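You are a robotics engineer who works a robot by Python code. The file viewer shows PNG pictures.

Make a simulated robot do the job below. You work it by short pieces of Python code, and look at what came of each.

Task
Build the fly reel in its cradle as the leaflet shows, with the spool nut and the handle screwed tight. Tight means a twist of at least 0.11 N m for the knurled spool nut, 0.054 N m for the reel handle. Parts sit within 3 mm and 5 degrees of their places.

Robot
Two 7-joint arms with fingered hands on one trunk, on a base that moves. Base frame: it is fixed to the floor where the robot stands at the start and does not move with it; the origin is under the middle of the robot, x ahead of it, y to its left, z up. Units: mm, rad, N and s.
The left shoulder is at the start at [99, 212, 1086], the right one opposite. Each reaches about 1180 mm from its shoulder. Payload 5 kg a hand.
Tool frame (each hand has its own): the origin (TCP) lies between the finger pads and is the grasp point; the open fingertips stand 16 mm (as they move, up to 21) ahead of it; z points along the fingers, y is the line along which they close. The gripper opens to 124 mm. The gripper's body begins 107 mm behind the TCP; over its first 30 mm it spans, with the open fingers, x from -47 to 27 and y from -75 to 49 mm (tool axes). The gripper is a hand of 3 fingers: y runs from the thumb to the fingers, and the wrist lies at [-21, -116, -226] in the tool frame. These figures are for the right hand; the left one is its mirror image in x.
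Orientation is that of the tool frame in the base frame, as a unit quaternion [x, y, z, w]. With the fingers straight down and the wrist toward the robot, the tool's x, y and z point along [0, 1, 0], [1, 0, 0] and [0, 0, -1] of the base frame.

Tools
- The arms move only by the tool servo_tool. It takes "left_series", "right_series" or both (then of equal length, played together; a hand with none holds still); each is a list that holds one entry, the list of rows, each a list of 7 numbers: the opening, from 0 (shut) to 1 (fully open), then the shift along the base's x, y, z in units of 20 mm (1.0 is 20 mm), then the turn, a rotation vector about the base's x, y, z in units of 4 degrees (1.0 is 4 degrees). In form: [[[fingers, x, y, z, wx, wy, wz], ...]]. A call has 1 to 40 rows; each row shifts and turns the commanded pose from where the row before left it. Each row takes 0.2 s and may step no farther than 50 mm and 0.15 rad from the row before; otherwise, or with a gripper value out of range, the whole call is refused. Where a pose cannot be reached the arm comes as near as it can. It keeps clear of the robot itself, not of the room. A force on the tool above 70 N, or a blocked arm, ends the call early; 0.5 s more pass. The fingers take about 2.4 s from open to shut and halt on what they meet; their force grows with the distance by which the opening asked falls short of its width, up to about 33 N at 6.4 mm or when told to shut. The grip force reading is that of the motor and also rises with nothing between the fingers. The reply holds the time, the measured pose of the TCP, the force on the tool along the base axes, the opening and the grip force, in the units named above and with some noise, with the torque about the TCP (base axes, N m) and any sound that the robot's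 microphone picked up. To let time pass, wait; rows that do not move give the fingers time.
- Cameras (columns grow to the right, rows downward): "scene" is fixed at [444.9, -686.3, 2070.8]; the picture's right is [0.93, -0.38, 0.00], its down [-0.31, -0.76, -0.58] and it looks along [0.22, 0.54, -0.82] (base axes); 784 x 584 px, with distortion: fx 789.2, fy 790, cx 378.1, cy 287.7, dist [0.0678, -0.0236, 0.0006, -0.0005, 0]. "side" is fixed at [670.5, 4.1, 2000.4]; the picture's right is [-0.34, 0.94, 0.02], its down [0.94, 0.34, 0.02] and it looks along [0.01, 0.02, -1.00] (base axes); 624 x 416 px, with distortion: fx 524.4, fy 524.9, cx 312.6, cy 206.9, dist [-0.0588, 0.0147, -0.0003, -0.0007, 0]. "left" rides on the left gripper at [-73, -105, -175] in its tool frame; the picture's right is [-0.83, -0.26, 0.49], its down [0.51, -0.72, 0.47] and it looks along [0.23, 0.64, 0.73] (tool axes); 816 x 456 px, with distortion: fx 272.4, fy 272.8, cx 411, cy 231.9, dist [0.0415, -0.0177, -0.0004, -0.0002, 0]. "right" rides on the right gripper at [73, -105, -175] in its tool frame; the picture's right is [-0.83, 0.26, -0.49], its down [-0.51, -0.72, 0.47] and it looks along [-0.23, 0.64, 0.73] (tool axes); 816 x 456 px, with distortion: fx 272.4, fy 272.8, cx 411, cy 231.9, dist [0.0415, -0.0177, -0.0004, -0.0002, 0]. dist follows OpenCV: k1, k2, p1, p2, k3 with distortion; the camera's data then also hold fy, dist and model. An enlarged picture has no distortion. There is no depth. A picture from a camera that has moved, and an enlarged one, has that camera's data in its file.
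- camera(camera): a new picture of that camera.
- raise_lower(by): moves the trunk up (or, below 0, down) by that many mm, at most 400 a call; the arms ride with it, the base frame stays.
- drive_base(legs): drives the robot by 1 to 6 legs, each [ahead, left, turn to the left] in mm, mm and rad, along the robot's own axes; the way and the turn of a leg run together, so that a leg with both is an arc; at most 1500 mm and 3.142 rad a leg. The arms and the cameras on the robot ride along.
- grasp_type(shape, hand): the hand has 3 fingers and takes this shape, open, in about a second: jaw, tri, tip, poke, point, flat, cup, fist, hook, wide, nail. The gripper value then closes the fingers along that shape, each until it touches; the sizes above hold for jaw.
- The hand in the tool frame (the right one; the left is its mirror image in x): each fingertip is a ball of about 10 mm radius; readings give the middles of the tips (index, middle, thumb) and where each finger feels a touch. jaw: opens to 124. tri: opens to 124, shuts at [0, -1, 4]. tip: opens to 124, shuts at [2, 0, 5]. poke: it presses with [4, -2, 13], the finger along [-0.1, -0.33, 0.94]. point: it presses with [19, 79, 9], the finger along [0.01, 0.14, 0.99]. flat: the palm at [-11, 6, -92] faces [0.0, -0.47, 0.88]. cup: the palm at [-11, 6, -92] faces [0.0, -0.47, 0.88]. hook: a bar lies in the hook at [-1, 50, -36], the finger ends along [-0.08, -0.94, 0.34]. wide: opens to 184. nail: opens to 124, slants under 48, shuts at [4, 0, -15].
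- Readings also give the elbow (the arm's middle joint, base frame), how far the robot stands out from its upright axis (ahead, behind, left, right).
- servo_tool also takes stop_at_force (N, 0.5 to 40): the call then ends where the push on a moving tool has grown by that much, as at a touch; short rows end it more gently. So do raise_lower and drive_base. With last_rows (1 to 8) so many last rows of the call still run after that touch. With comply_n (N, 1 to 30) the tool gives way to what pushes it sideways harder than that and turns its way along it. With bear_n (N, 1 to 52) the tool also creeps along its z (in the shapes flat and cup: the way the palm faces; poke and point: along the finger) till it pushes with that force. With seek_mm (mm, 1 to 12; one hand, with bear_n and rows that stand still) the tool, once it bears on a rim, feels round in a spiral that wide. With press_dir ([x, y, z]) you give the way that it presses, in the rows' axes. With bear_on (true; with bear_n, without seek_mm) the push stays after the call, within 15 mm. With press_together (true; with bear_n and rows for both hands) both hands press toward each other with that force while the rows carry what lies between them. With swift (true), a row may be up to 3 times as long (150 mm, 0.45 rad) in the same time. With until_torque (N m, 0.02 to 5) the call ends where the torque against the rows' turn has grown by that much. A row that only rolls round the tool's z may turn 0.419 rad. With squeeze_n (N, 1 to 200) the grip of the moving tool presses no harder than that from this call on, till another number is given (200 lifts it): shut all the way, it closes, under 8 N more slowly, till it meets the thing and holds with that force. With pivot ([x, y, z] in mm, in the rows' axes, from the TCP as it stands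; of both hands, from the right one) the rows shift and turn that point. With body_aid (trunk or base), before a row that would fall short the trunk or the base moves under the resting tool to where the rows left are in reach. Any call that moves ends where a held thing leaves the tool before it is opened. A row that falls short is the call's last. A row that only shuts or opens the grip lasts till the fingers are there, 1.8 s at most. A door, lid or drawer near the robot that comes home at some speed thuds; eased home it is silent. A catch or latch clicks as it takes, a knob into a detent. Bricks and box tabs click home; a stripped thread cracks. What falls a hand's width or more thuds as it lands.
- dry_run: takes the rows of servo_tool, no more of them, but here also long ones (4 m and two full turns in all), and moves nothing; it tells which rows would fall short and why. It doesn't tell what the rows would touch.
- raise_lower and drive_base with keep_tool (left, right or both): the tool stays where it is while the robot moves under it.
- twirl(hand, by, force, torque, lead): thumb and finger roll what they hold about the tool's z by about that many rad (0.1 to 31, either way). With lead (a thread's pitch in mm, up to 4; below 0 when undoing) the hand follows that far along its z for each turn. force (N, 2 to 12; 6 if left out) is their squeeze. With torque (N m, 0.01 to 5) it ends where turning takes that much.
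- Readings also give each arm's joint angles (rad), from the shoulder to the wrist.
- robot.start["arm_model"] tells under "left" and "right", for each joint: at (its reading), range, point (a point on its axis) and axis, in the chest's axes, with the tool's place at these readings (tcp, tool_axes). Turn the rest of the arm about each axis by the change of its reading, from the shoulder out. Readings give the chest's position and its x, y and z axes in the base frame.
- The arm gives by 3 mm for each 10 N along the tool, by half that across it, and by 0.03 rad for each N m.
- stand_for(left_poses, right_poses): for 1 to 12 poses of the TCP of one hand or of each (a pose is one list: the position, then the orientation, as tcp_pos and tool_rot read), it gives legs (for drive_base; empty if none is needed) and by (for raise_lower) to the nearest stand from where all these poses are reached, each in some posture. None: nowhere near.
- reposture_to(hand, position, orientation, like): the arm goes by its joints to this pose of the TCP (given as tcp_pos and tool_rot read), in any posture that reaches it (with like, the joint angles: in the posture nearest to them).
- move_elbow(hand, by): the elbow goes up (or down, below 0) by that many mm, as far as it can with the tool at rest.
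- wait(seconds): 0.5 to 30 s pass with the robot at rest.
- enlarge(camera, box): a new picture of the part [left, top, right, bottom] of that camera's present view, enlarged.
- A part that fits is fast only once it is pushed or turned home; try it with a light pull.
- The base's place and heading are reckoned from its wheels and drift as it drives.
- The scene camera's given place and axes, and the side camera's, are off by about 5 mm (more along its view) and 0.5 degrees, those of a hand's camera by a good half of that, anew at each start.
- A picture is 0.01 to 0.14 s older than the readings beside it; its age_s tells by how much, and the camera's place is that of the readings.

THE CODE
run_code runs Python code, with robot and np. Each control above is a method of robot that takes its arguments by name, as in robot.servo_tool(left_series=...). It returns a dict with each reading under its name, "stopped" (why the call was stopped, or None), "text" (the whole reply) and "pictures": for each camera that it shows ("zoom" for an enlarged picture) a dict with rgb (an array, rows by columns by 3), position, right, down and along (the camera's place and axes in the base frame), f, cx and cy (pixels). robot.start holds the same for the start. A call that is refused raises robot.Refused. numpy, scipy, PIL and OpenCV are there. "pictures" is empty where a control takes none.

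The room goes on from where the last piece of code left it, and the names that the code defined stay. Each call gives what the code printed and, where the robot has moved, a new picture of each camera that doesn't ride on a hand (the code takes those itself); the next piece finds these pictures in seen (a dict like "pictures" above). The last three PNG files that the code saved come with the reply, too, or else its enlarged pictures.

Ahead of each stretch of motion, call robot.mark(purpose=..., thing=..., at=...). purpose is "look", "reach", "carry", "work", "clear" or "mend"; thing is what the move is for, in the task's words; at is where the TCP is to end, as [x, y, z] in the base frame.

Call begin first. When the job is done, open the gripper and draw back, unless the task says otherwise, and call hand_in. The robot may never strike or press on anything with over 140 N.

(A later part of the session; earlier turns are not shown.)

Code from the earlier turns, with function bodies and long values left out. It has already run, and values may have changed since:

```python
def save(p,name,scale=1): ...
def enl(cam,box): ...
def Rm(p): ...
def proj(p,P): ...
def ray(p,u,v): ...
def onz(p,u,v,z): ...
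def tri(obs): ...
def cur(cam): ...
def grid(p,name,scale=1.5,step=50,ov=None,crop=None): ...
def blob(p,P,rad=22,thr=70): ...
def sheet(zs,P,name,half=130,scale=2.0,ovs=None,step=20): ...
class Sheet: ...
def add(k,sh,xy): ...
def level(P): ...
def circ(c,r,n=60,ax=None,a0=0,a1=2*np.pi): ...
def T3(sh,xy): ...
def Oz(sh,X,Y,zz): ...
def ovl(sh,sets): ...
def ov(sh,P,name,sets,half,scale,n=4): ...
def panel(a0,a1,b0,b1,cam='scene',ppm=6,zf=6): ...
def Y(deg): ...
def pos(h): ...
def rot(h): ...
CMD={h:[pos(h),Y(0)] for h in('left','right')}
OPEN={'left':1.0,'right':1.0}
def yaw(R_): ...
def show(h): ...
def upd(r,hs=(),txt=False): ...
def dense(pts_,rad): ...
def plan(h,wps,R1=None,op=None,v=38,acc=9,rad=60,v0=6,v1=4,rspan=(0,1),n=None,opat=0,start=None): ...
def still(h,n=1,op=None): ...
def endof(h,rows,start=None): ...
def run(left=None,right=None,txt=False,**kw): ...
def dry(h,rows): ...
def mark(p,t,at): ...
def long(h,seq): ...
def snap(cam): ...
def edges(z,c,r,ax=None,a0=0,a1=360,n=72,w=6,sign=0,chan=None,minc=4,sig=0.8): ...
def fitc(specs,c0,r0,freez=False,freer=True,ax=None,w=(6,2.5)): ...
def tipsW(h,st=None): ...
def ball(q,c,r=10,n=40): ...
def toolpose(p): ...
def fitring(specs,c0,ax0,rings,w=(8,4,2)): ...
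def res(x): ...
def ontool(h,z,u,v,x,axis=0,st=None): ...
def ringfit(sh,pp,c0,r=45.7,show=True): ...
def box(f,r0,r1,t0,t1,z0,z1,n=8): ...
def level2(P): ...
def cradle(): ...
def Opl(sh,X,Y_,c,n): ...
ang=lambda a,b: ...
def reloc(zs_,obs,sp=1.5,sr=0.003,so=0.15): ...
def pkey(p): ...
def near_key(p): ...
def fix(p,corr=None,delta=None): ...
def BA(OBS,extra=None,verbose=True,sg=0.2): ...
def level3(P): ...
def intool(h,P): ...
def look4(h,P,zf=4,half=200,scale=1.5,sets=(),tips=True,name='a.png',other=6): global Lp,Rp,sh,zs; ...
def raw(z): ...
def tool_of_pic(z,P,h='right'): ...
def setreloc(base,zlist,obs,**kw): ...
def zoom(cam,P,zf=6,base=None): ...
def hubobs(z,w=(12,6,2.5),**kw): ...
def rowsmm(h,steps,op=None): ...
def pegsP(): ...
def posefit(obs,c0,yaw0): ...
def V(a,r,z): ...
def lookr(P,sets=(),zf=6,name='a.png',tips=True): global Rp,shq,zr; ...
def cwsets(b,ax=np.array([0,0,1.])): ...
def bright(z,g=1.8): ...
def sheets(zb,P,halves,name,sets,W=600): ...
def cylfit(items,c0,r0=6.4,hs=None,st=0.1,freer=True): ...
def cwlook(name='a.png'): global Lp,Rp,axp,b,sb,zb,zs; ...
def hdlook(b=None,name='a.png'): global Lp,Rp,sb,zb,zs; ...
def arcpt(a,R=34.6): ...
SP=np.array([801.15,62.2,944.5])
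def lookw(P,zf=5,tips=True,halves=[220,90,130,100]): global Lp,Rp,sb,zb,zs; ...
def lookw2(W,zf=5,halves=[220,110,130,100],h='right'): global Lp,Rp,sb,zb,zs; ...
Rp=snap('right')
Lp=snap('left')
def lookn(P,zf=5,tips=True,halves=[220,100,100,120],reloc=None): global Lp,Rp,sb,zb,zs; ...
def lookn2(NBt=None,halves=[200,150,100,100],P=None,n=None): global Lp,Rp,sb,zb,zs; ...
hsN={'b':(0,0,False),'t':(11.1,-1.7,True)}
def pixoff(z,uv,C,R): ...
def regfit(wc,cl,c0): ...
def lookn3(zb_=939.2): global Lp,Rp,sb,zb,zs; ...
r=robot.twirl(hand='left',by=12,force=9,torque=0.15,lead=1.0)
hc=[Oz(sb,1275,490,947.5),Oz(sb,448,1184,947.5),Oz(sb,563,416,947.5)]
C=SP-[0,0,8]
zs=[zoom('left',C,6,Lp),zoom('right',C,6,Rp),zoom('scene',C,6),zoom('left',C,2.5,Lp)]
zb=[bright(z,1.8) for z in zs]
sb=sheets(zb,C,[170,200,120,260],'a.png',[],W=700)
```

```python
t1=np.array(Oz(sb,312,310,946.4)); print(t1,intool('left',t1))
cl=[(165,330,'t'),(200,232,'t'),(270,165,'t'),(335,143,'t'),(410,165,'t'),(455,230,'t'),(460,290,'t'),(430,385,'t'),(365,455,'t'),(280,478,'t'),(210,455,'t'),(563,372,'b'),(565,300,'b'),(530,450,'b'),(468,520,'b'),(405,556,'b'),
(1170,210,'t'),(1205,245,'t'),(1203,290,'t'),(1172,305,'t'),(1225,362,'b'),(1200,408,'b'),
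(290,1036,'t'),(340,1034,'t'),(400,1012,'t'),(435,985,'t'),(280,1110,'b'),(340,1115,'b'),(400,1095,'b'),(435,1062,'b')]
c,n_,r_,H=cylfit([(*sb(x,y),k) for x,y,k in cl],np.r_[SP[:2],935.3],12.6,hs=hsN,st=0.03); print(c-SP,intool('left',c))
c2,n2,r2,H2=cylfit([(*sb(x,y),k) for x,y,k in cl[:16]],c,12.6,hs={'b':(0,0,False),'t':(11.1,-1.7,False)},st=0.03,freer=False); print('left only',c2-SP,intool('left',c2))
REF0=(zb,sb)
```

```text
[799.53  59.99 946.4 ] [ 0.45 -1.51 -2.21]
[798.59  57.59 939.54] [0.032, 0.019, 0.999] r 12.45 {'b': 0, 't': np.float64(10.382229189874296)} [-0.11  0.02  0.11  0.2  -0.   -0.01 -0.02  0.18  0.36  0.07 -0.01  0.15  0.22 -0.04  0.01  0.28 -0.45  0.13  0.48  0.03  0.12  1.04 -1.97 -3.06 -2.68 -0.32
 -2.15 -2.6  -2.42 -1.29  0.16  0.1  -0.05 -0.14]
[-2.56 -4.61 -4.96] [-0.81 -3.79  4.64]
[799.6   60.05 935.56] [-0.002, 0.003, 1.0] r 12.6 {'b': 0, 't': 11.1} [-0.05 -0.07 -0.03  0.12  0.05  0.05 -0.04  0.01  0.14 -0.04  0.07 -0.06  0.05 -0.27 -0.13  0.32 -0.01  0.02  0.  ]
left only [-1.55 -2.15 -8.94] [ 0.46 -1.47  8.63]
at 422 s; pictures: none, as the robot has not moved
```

```python
CMD['left']=[pos('left'),rot('left')]; OPEN['left']=0.28
d=rot('left').apply([1.9,0.9,0])+[0,0,0.3]
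mark('work','knurled spool nut',pos('left')+d)
r=run(left=rowsmm('left',[d],0.28)+still('left',3,0.0),squeeze_n=15); print(r.get('left_touch'),r.get('left_mean force'))
def nutpics(name):
    global Rp,Lp,zs,zb,sb
    Rp=snap('right'); Lp=snap('left'); C=SP-[0,0,8]
    zs=[zoom('left',C,6,Lp),zoom('right',C,6,Rp),zoom('scene',C,6),zoom('left',C,2.5,Lp)]
    zb=[bright(z,1.8) for z in zs]
    sb=sheets(zb,C,[170,200,120,260],name,[],W=700)
nutpics('a.png')
```

```text
t 424.7 stopped: None {'left_mean force': [0.39, 0.08, -0.07], 'left_touch': [[-1.4, 11.9, 5.1], None, [-1.9, -13.4, 2.6]], 'right_mean force': [0.19, -0.01, -0.03], "left joints allow a turn about the tool's z of": [4.363, -1.745]}
left pos [800.8  63.4 943.8] cmd-meas [-0.3  -0.76  0.7 ] yaw 39.07 zax [0.0017, 0.0036, -1.0] F [0.5, -0.8, -0.6] M [0.0, -0.01, -0.1] gap 20.3 gf 14.7
   tips [[-2.1, 18.5, 5.0], [12.5, -3.7, -69.3], [0.0, -20.7, 3.1]] q [2.368, 0.513, -1.564, 1.778, 1.098, -1.843, 1.848] elbow [531.5, 416.4, 1140.4]
[[-1.4, 11.9, 5.1], None, [-1.9, -13.4, 2.6]] [0.39, 0.08, -0.07]
at 425 s; pictures: scene, side, a.png
```

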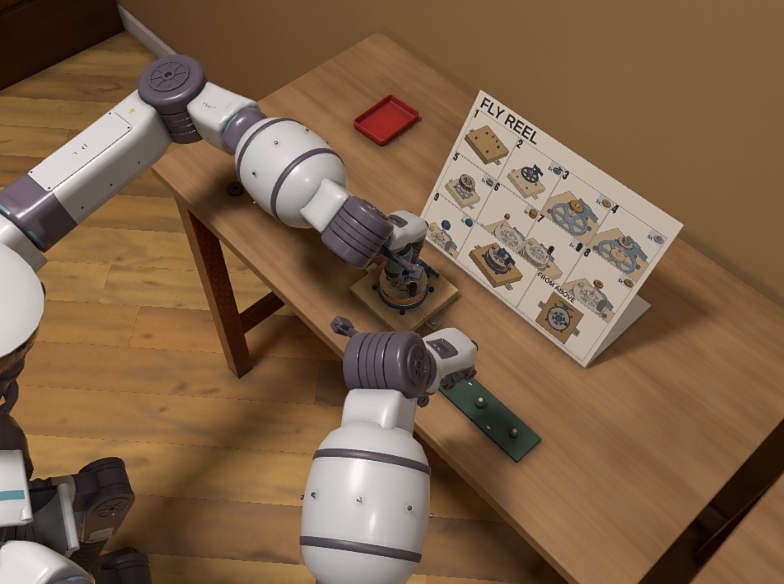

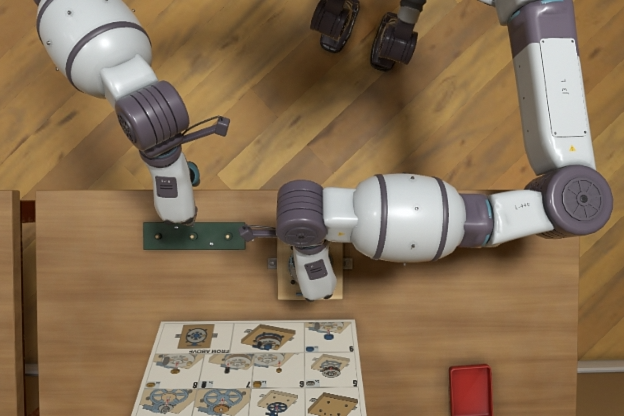

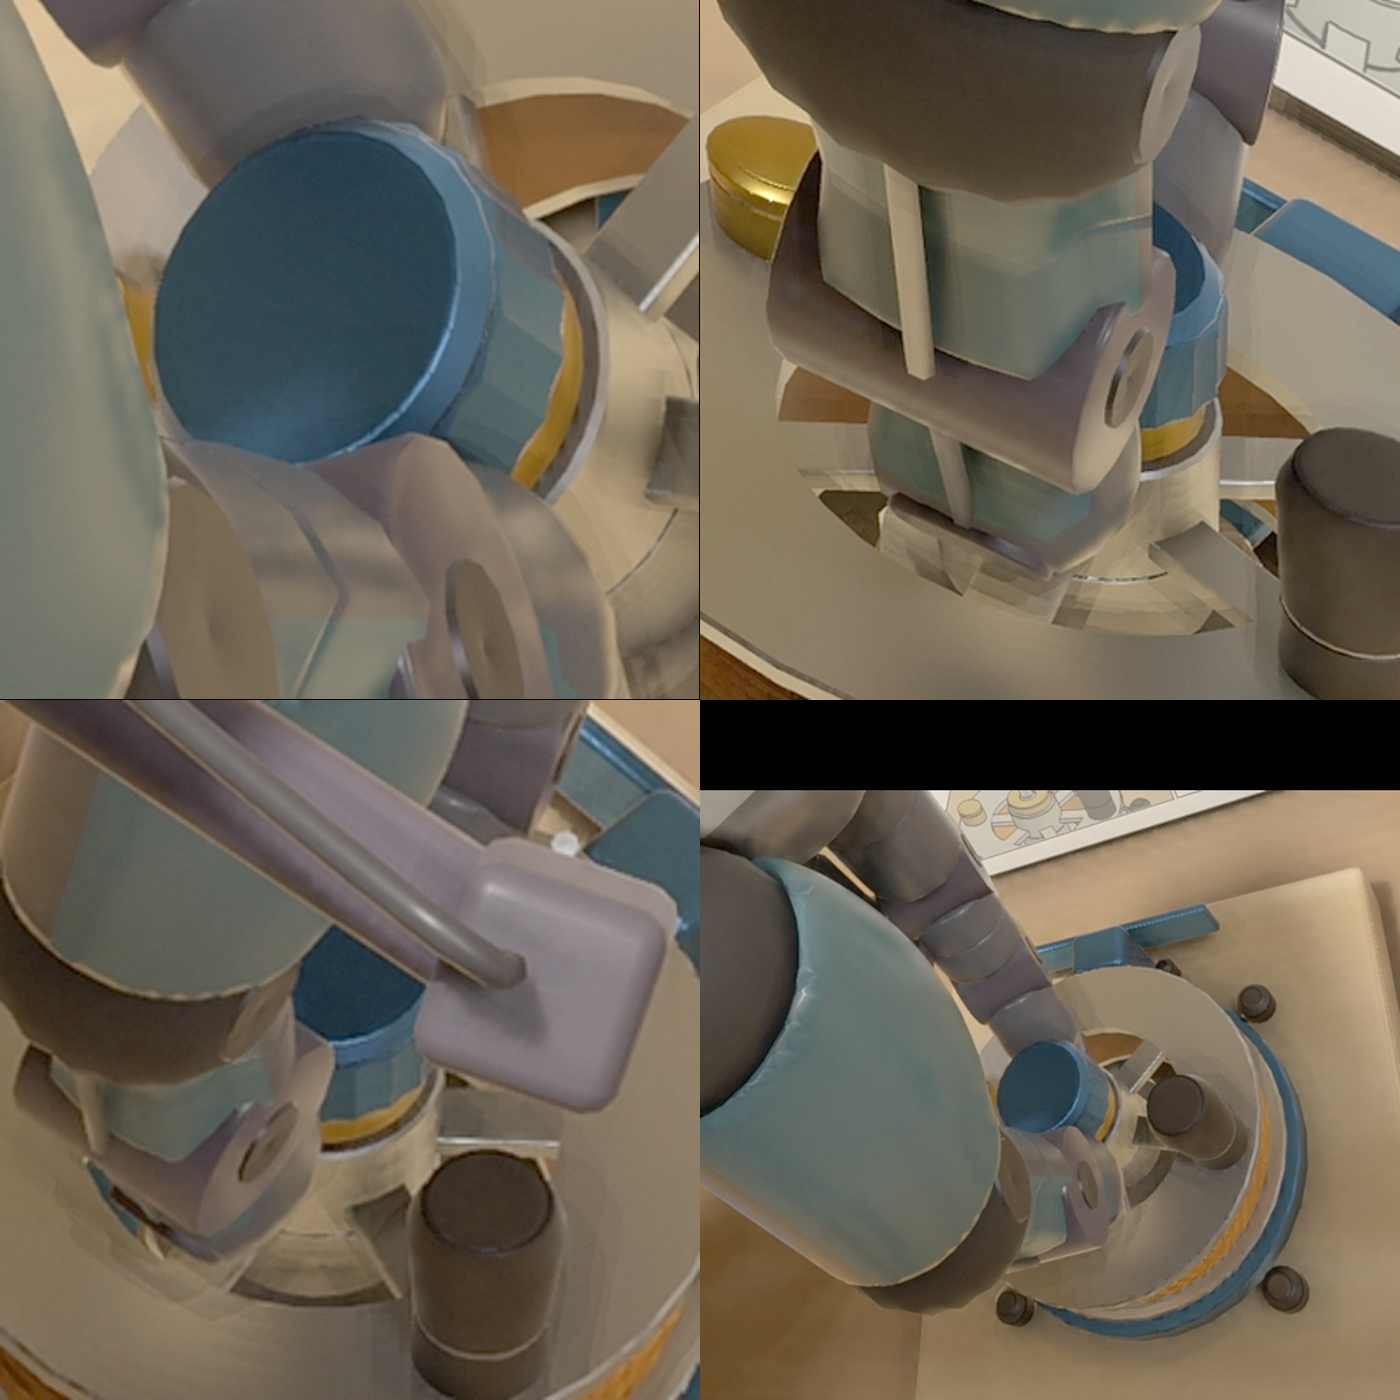

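```python
REF1=(zb,sb)
pv=rot('left').apply([-1.5,-0.8,0]).tolist()
r=run(left=rowsmm('left',[(0,0,0,0,0,-2.0)]*15),squeeze_n=15,until_torque=0.22,pivot=pv)
CMD['left']=[pos('left'),rot('left')]
print(r.get('left_touch'))
nutpics('a.png')
```

```text
t 429.1 stopped: None {'left_touch': [[-2.9, 11.5, 4.8], None, [-1.4, -11.2, 4.3]], "left joints allow a turn about the tool's z of": [3.84, -2.269]}
left pos [801.2  62.1 943.8] cmd-meas [-0.7   0.54  0.7 ] yaw 9.98 zax [0.0026, 0.0031, -1.0] F [-0.3, -0.4, 0.6] M [0.02, 0.0, 0.18] gap 19.8 gf 15.3
   tips [[-2.1, 18.5, 5.0], [11.6, -2.5, -71.1], [-3.7, -19.8, 4.2]] q [2.421, 0.635, -1.59, 1.864, 1.114, -1.511, 1.407] elbow [500.8, 467.8, 1142.2]
[[-2.9, 11.5, 4.8], None, [-1.4, -11.2, 4.3]]
at 429 s; pictures: scene, side, a.png
```

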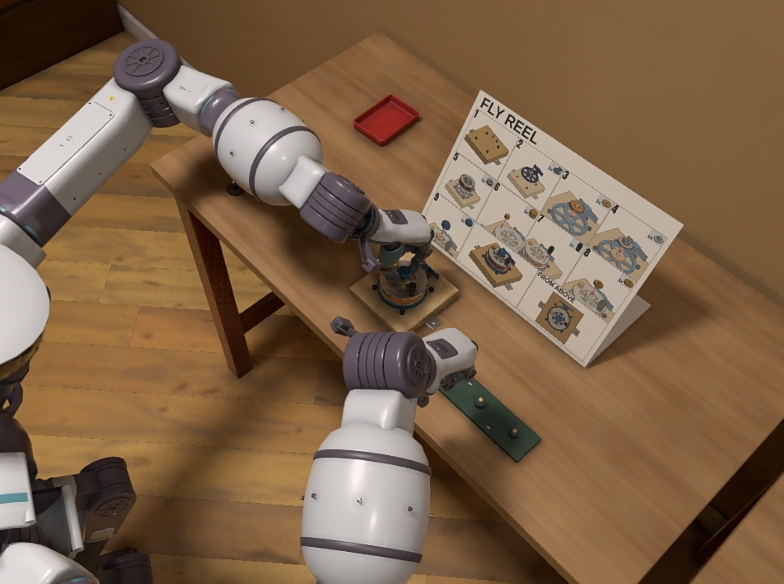

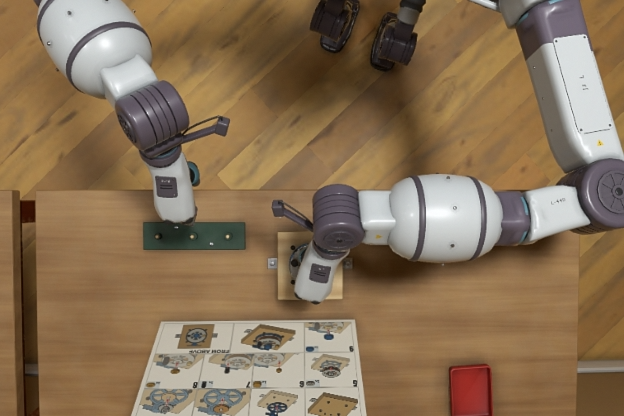

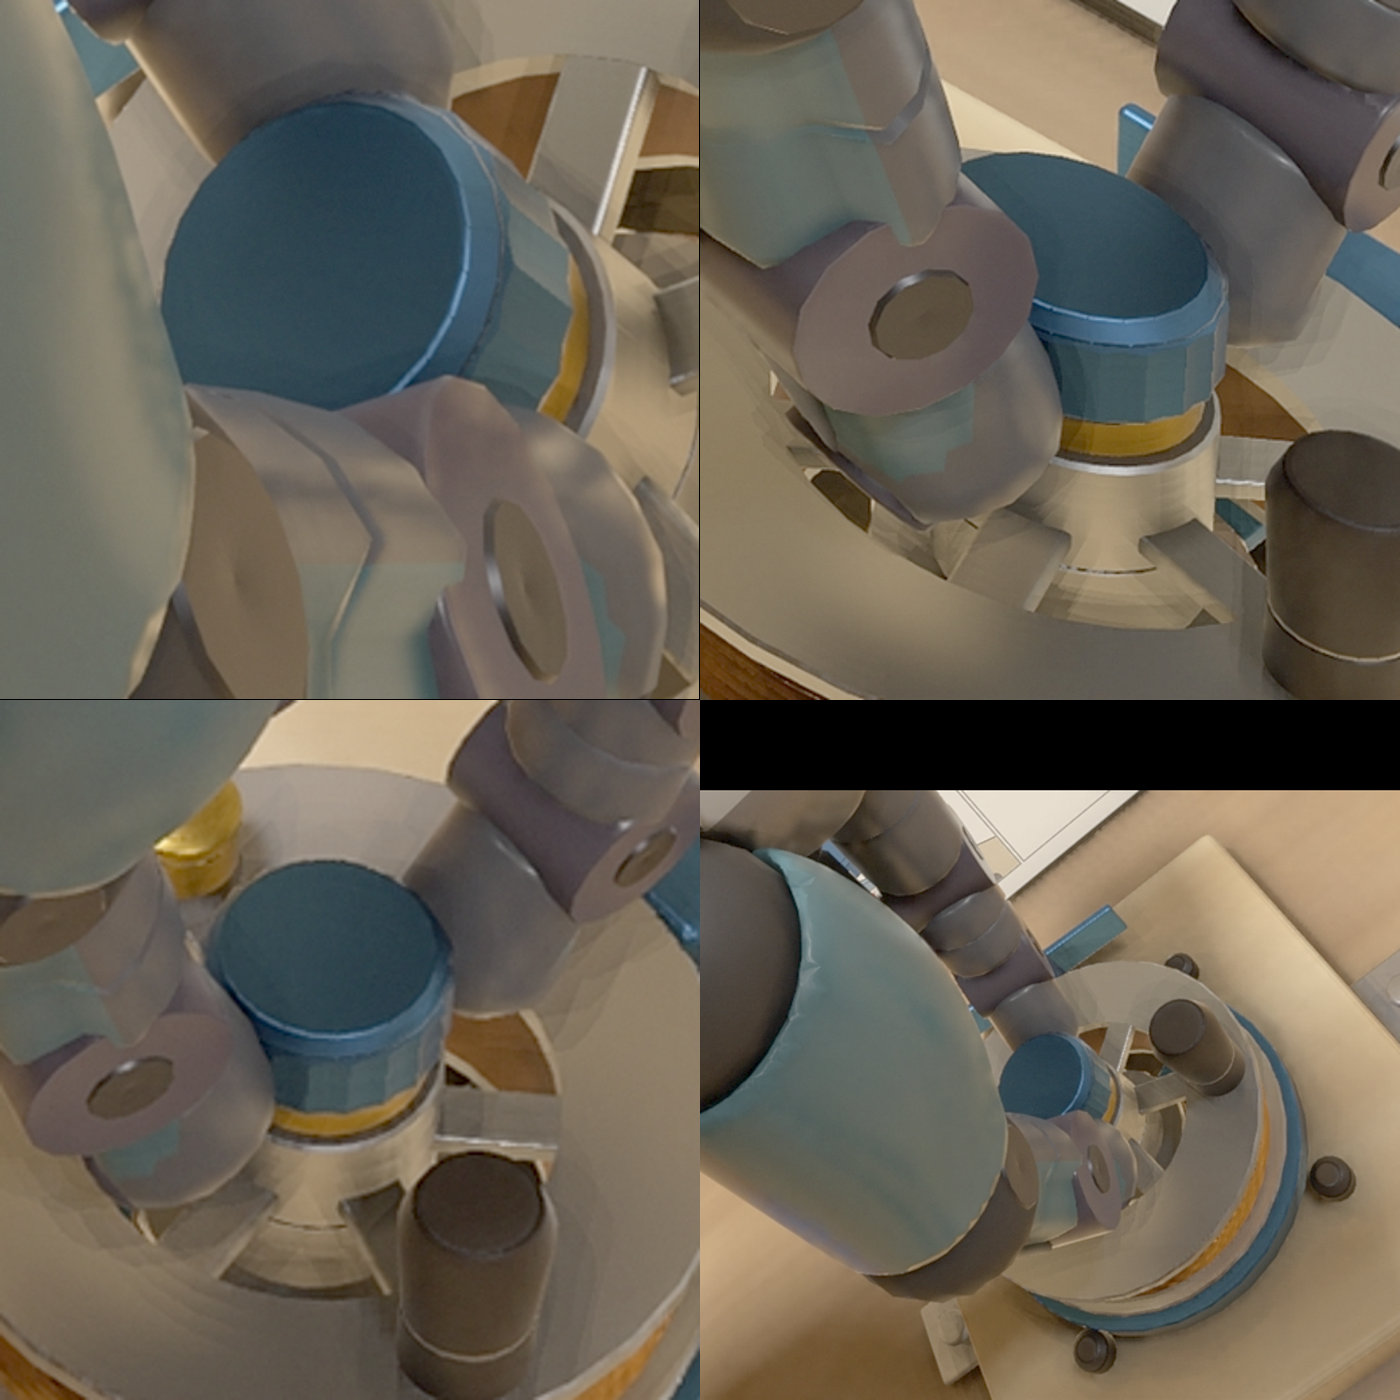

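```python
hc=[np.array(Oz(sb,1352,478,947.5)),np.array(Oz(sb,478,1200,947.5)),np.array(Oz(sb,1178,1028,947.5))]
nc=[np.array(Oz(sb,330,950,946.4)),np.array(Oz(sb,1040,1080,946.4))]
print(hc,nc,[intool('left',h_) for h_ in (hc[2],nc[1])])
REF2=(zb,sb)
# handle relative to the nut, from the scene camera and the left camera
dh=((hc[1]-nc[0])+(hc[2]-nc[1]))/2; print(dh,np.degrees(np.arctan2(dh[1],dh[0])),np.hypot(*dh[:2]))
```

```text
[array([800.96,  25.45, 947.5 ]), array([802.3 ,  28.91, 947.5 ]), array([801.73,  25.38, 947.5 ])] [array([801.4 ,  63.48, 946.4 ]), array([801.68,  60.72, 946.4 ])] [array([-36.25,  -5.83,  -3.81]), array([-1.44,  0.24, -2.6 ])]
[  0.48 -34.95   1.1 ] -89.2179840953565 34.95791210404706
at 429 s; pictures: none, as the robot has not moved
```

```python
CMD['left']=[pos('left'),rot('left')]
d=np.array([0.5,-34.5,1.2])
mark('mend','spool',pos('left')+d)
rows=still('left',1,0.27)+rowsmm('left',[d*f for f in (.12,.25,.28,.23,.12)],0.27)+still('left',2,0.0)
r=run(left=rows,squeeze_n=6); print(r.get('left_touch'),r.get('left_mean force'))
def nutpics2(name):
    global Rp,Lp,zs,zb,sb
    Rp=snap('right'); Lp=snap('left'); C=SP-[0,0,8]
    zs=[zoom('left',C,6,Lp),zoom('right',C,4,Rp),zoom('scene',C,6),zoom('side',C,6)]
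    zb=[bright(z,1.8) for z in zs]
    sb=sheets(zb,C,[200,220,150,150],name,[],W=700)
nutpics2('a.png')
```

```text
t 433.4 stopped: None {'left_mean force': [-0.51, 0.4, -0.12], 'left_touch': [[-1.9, 8.3, 5.0], None, [-0.2, -6.4, 2.5]], 'right_mean force': [-0.06, 0.19, -0.04], "left joints allow a turn about the tool's z of": [3.84, -2.094]}
left pos [800.7  29.1 946.1] cmd-meas [ 1.  -1.5 -1.1] yaw 9.57 zax [-0.0015, 0.0013, -1.0] F [-0.1, 0.9, -0.8] M [0.0, 0.02, 0.01] gap 13.0 gf 6.2
   tips [[-2.9, 15.8, 4.5], [13.1, -3.4, -66.6], [0.3, -14.8, 3.4]] q [2.412, 0.572, -1.578, 1.836, 1.108, -1.531, 1.433] elbow [515.6, 437.1, 1139.6]
[[-1.9, 8.3, 5.0], None, [-0.2, -6.4, 2.5]] [-0.51, 0.4, -0.12]
at 433 s; pictures: scene, side, a.png
```

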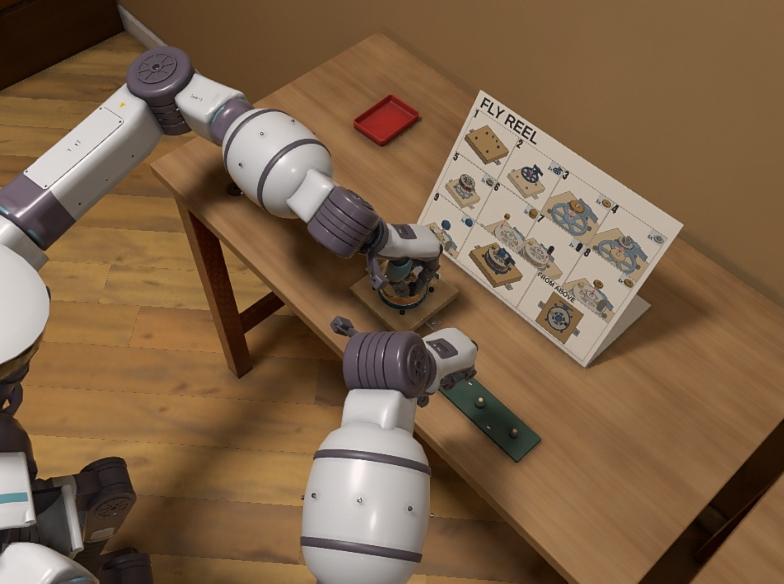

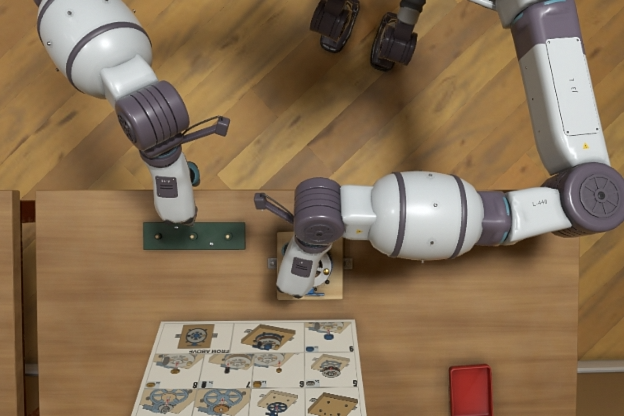

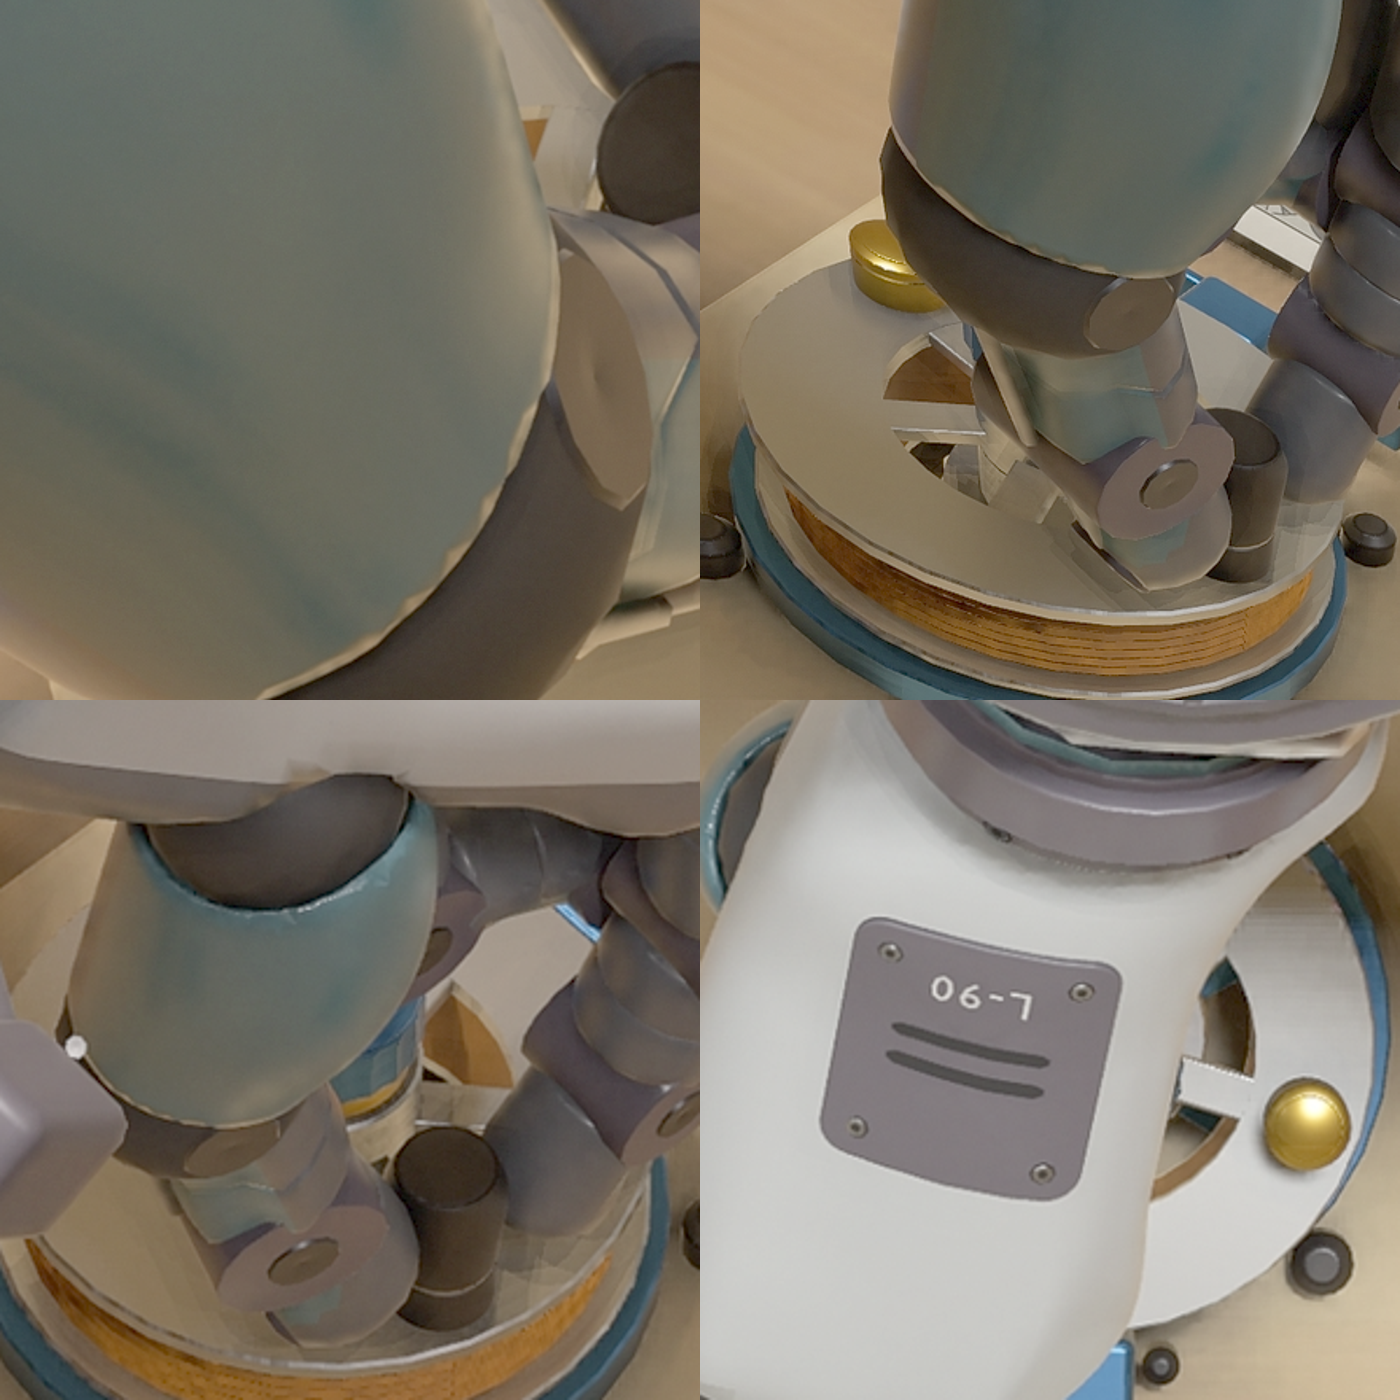

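```python
zA=zb[2]; zA2=zb[3]
A=np.linspace(-89,-79,5); st=[arcpt(A[i+1],34.3)-arcpt(A[i],34.3) for i in range(4)]
mark('mend','spool',pos('left')+sum(st))
r=run(left=rowsmm('left',st)+still('left',3),stop_at_force=5,squeeze_n=6); print(r.get('left_touch'),r.get('left_mean force'))
nutpics2('a.png')
sbb=sheets([zA,zb[2],zA2,zb[3]],SP-[0,0,8],[60,60,150,150],'b.png',[],W=600)
```

```text
t 434.9 stopped: None {'left_mean force': [-1.15, -0.14, -0.34], 'left_touch': [[-2.2, 7.4, 5.0], None, [-0.3, -7.1, 2.7]], 'right_mean force': [0.14, -0.16, 0.47], "left joints allow a turn about the tool's z of": [3.84, -2.269]}
left pos [806.   29.9 945.9] cmd-meas [ 1.65 -1.68 -0.9 ] yaw 9.66 zax [-0.0015, 0.0013, -1.0] F [-1.7, 0.3, 0.0] M [0.0, 0.04, 0.01] gap 13.4 gf 5.6
   tips [[-2.9, 15.8, 4.5], [13.1, -2.7, -69.0], [-1.0, -16.3, 3.1]] q [2.41, 0.569, -1.576, 1.824, 1.108, -1.527, 1.424] elbow [518.4, 439.4, 1140.2]
[[-2.2, 7.4, 5.0], None, [-0.3, -7.1, 2.7]] [-1.15, -0.14, -0.34]
at 435 s; pictures: scene, side, a.png, b.png
```

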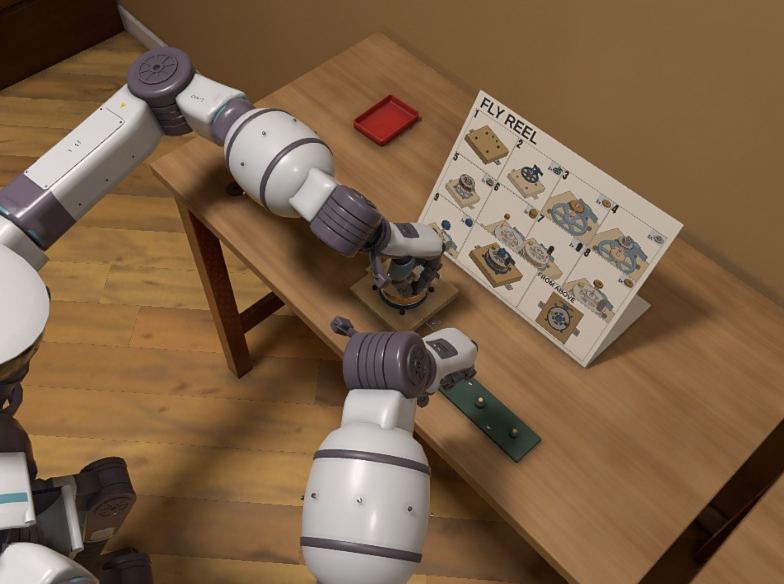

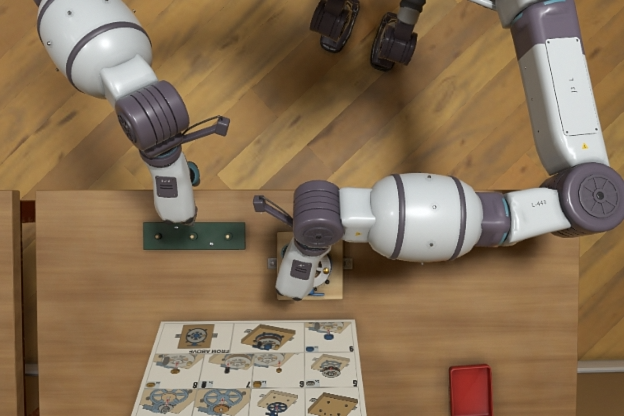

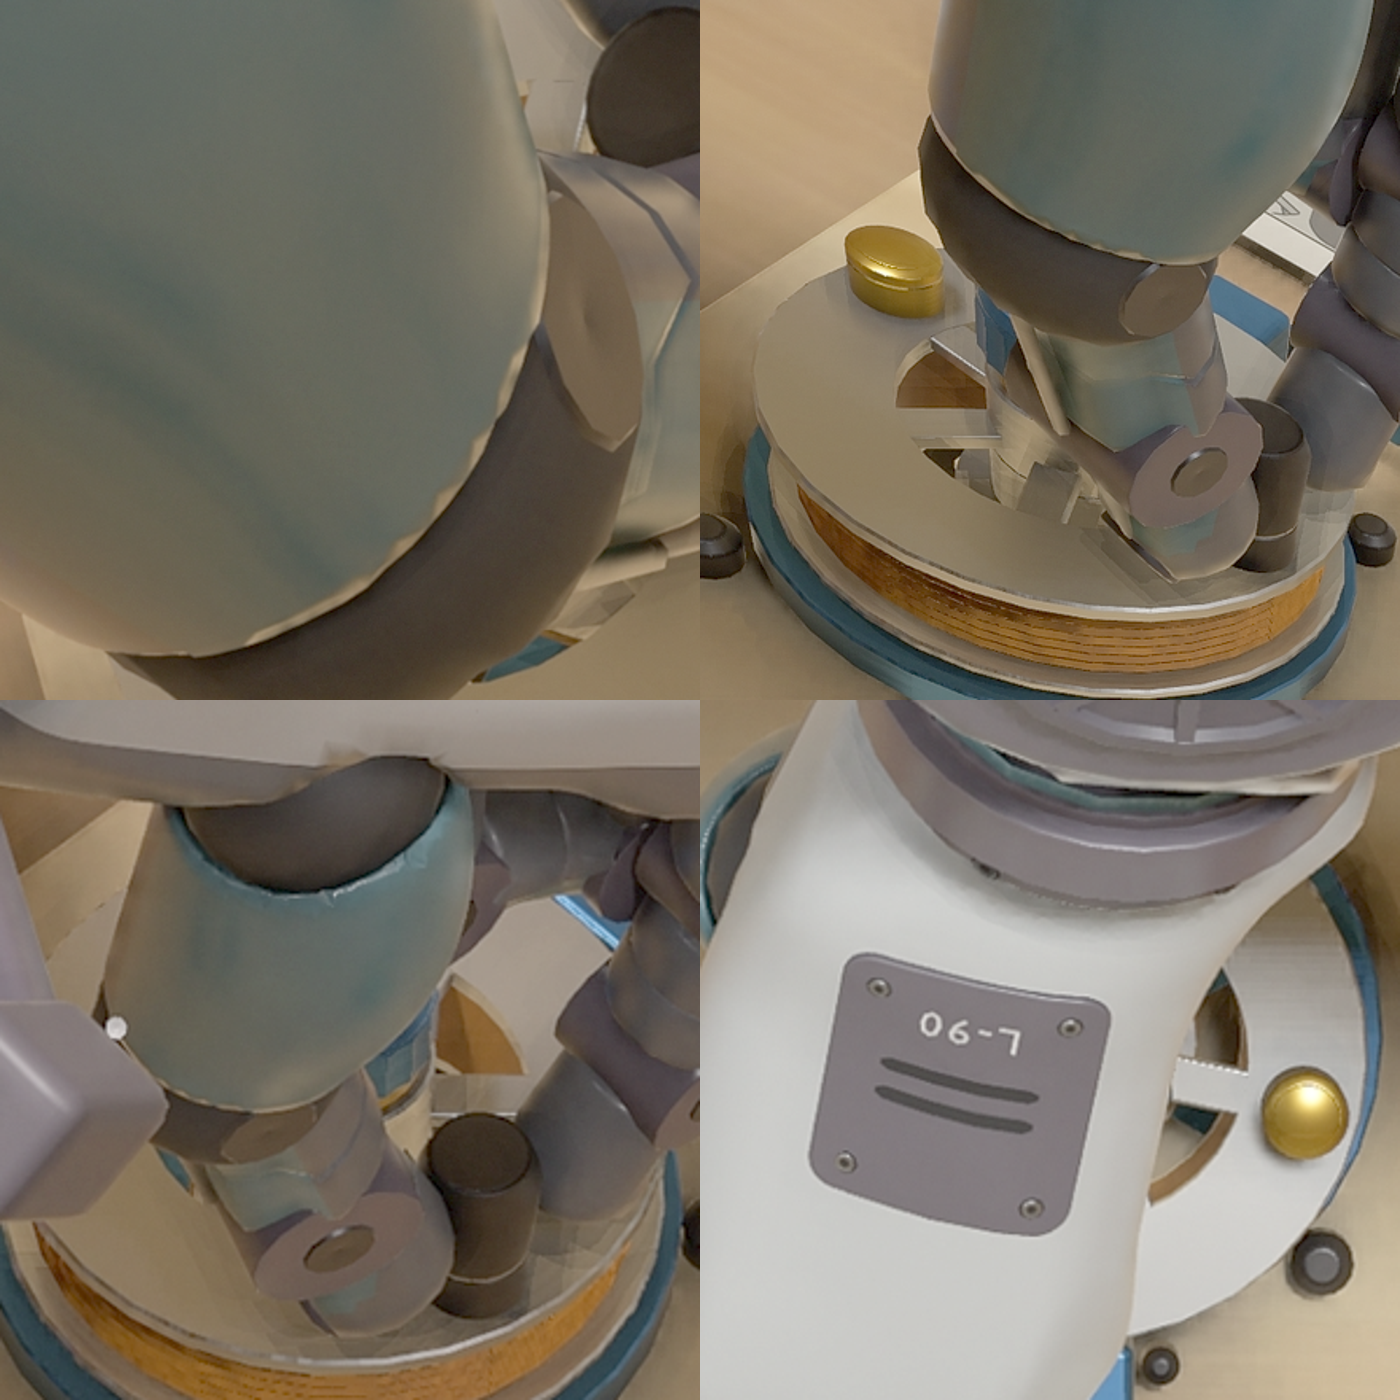

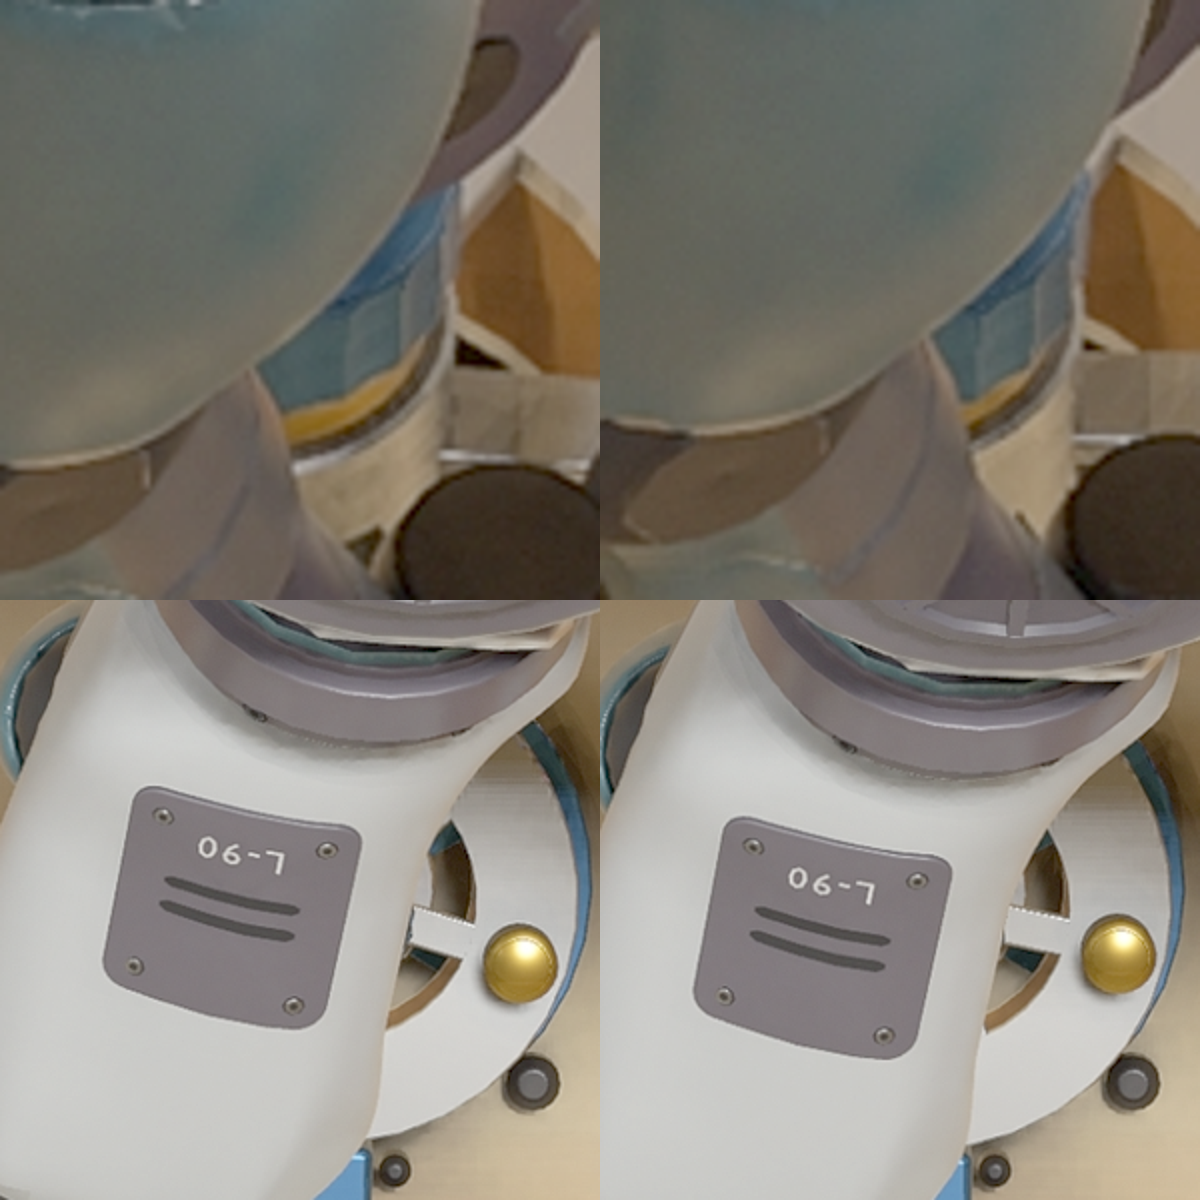

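```python
A=np.linspace(-81,-70.3,5); st=[arcpt(A[i+1],34.3)-arcpt(A[i],34.3) for i in range(4)]
mark('mend','spool',pos('left')+sum(st))
r=run(left=rowsmm('left',st),stop_at_force=5,squeeze_n=6); print(r.get('left_touch'),r.get('left_mean force'))
nutpics2('a.png')
sbb=sheets([zb[3]],SP-[0,0,8],[150],'b.png',[],W=900)
```

```text
t 436.1 stopped: None {'left_touch': [[-2.3, 8.6, 4.0], None, [-0.8, -8.0, 3.2]], "left joints allow a turn about the tool's z of": [3.84, -2.269]}
left pos [814.2  30.  945.2] cmd-meas [-0.36 -0.19 -0.2 ] yaw 9.66 zax [-0.0015, 0.0013, -1.0] F [-1.5, -1.4, -0.9] M [0.03, -0.02, 0.02] gap 13.9 gf 5.8
   tips [[-3.3, 15.3, 4.9], [12.9, -2.1, -71.2], [-1.0, -16.3, 3.1]] q [2.436, 0.565, -1.604, 1.803, 1.126, -1.503, 1.417] elbow [516.9, 438.6, 1145.7]
[[-2.3, 8.6, 4.0], None, [-0.8, -8.0, 3.2]] None
at 436 s; pictures: scene, side, a.png, b.png
```

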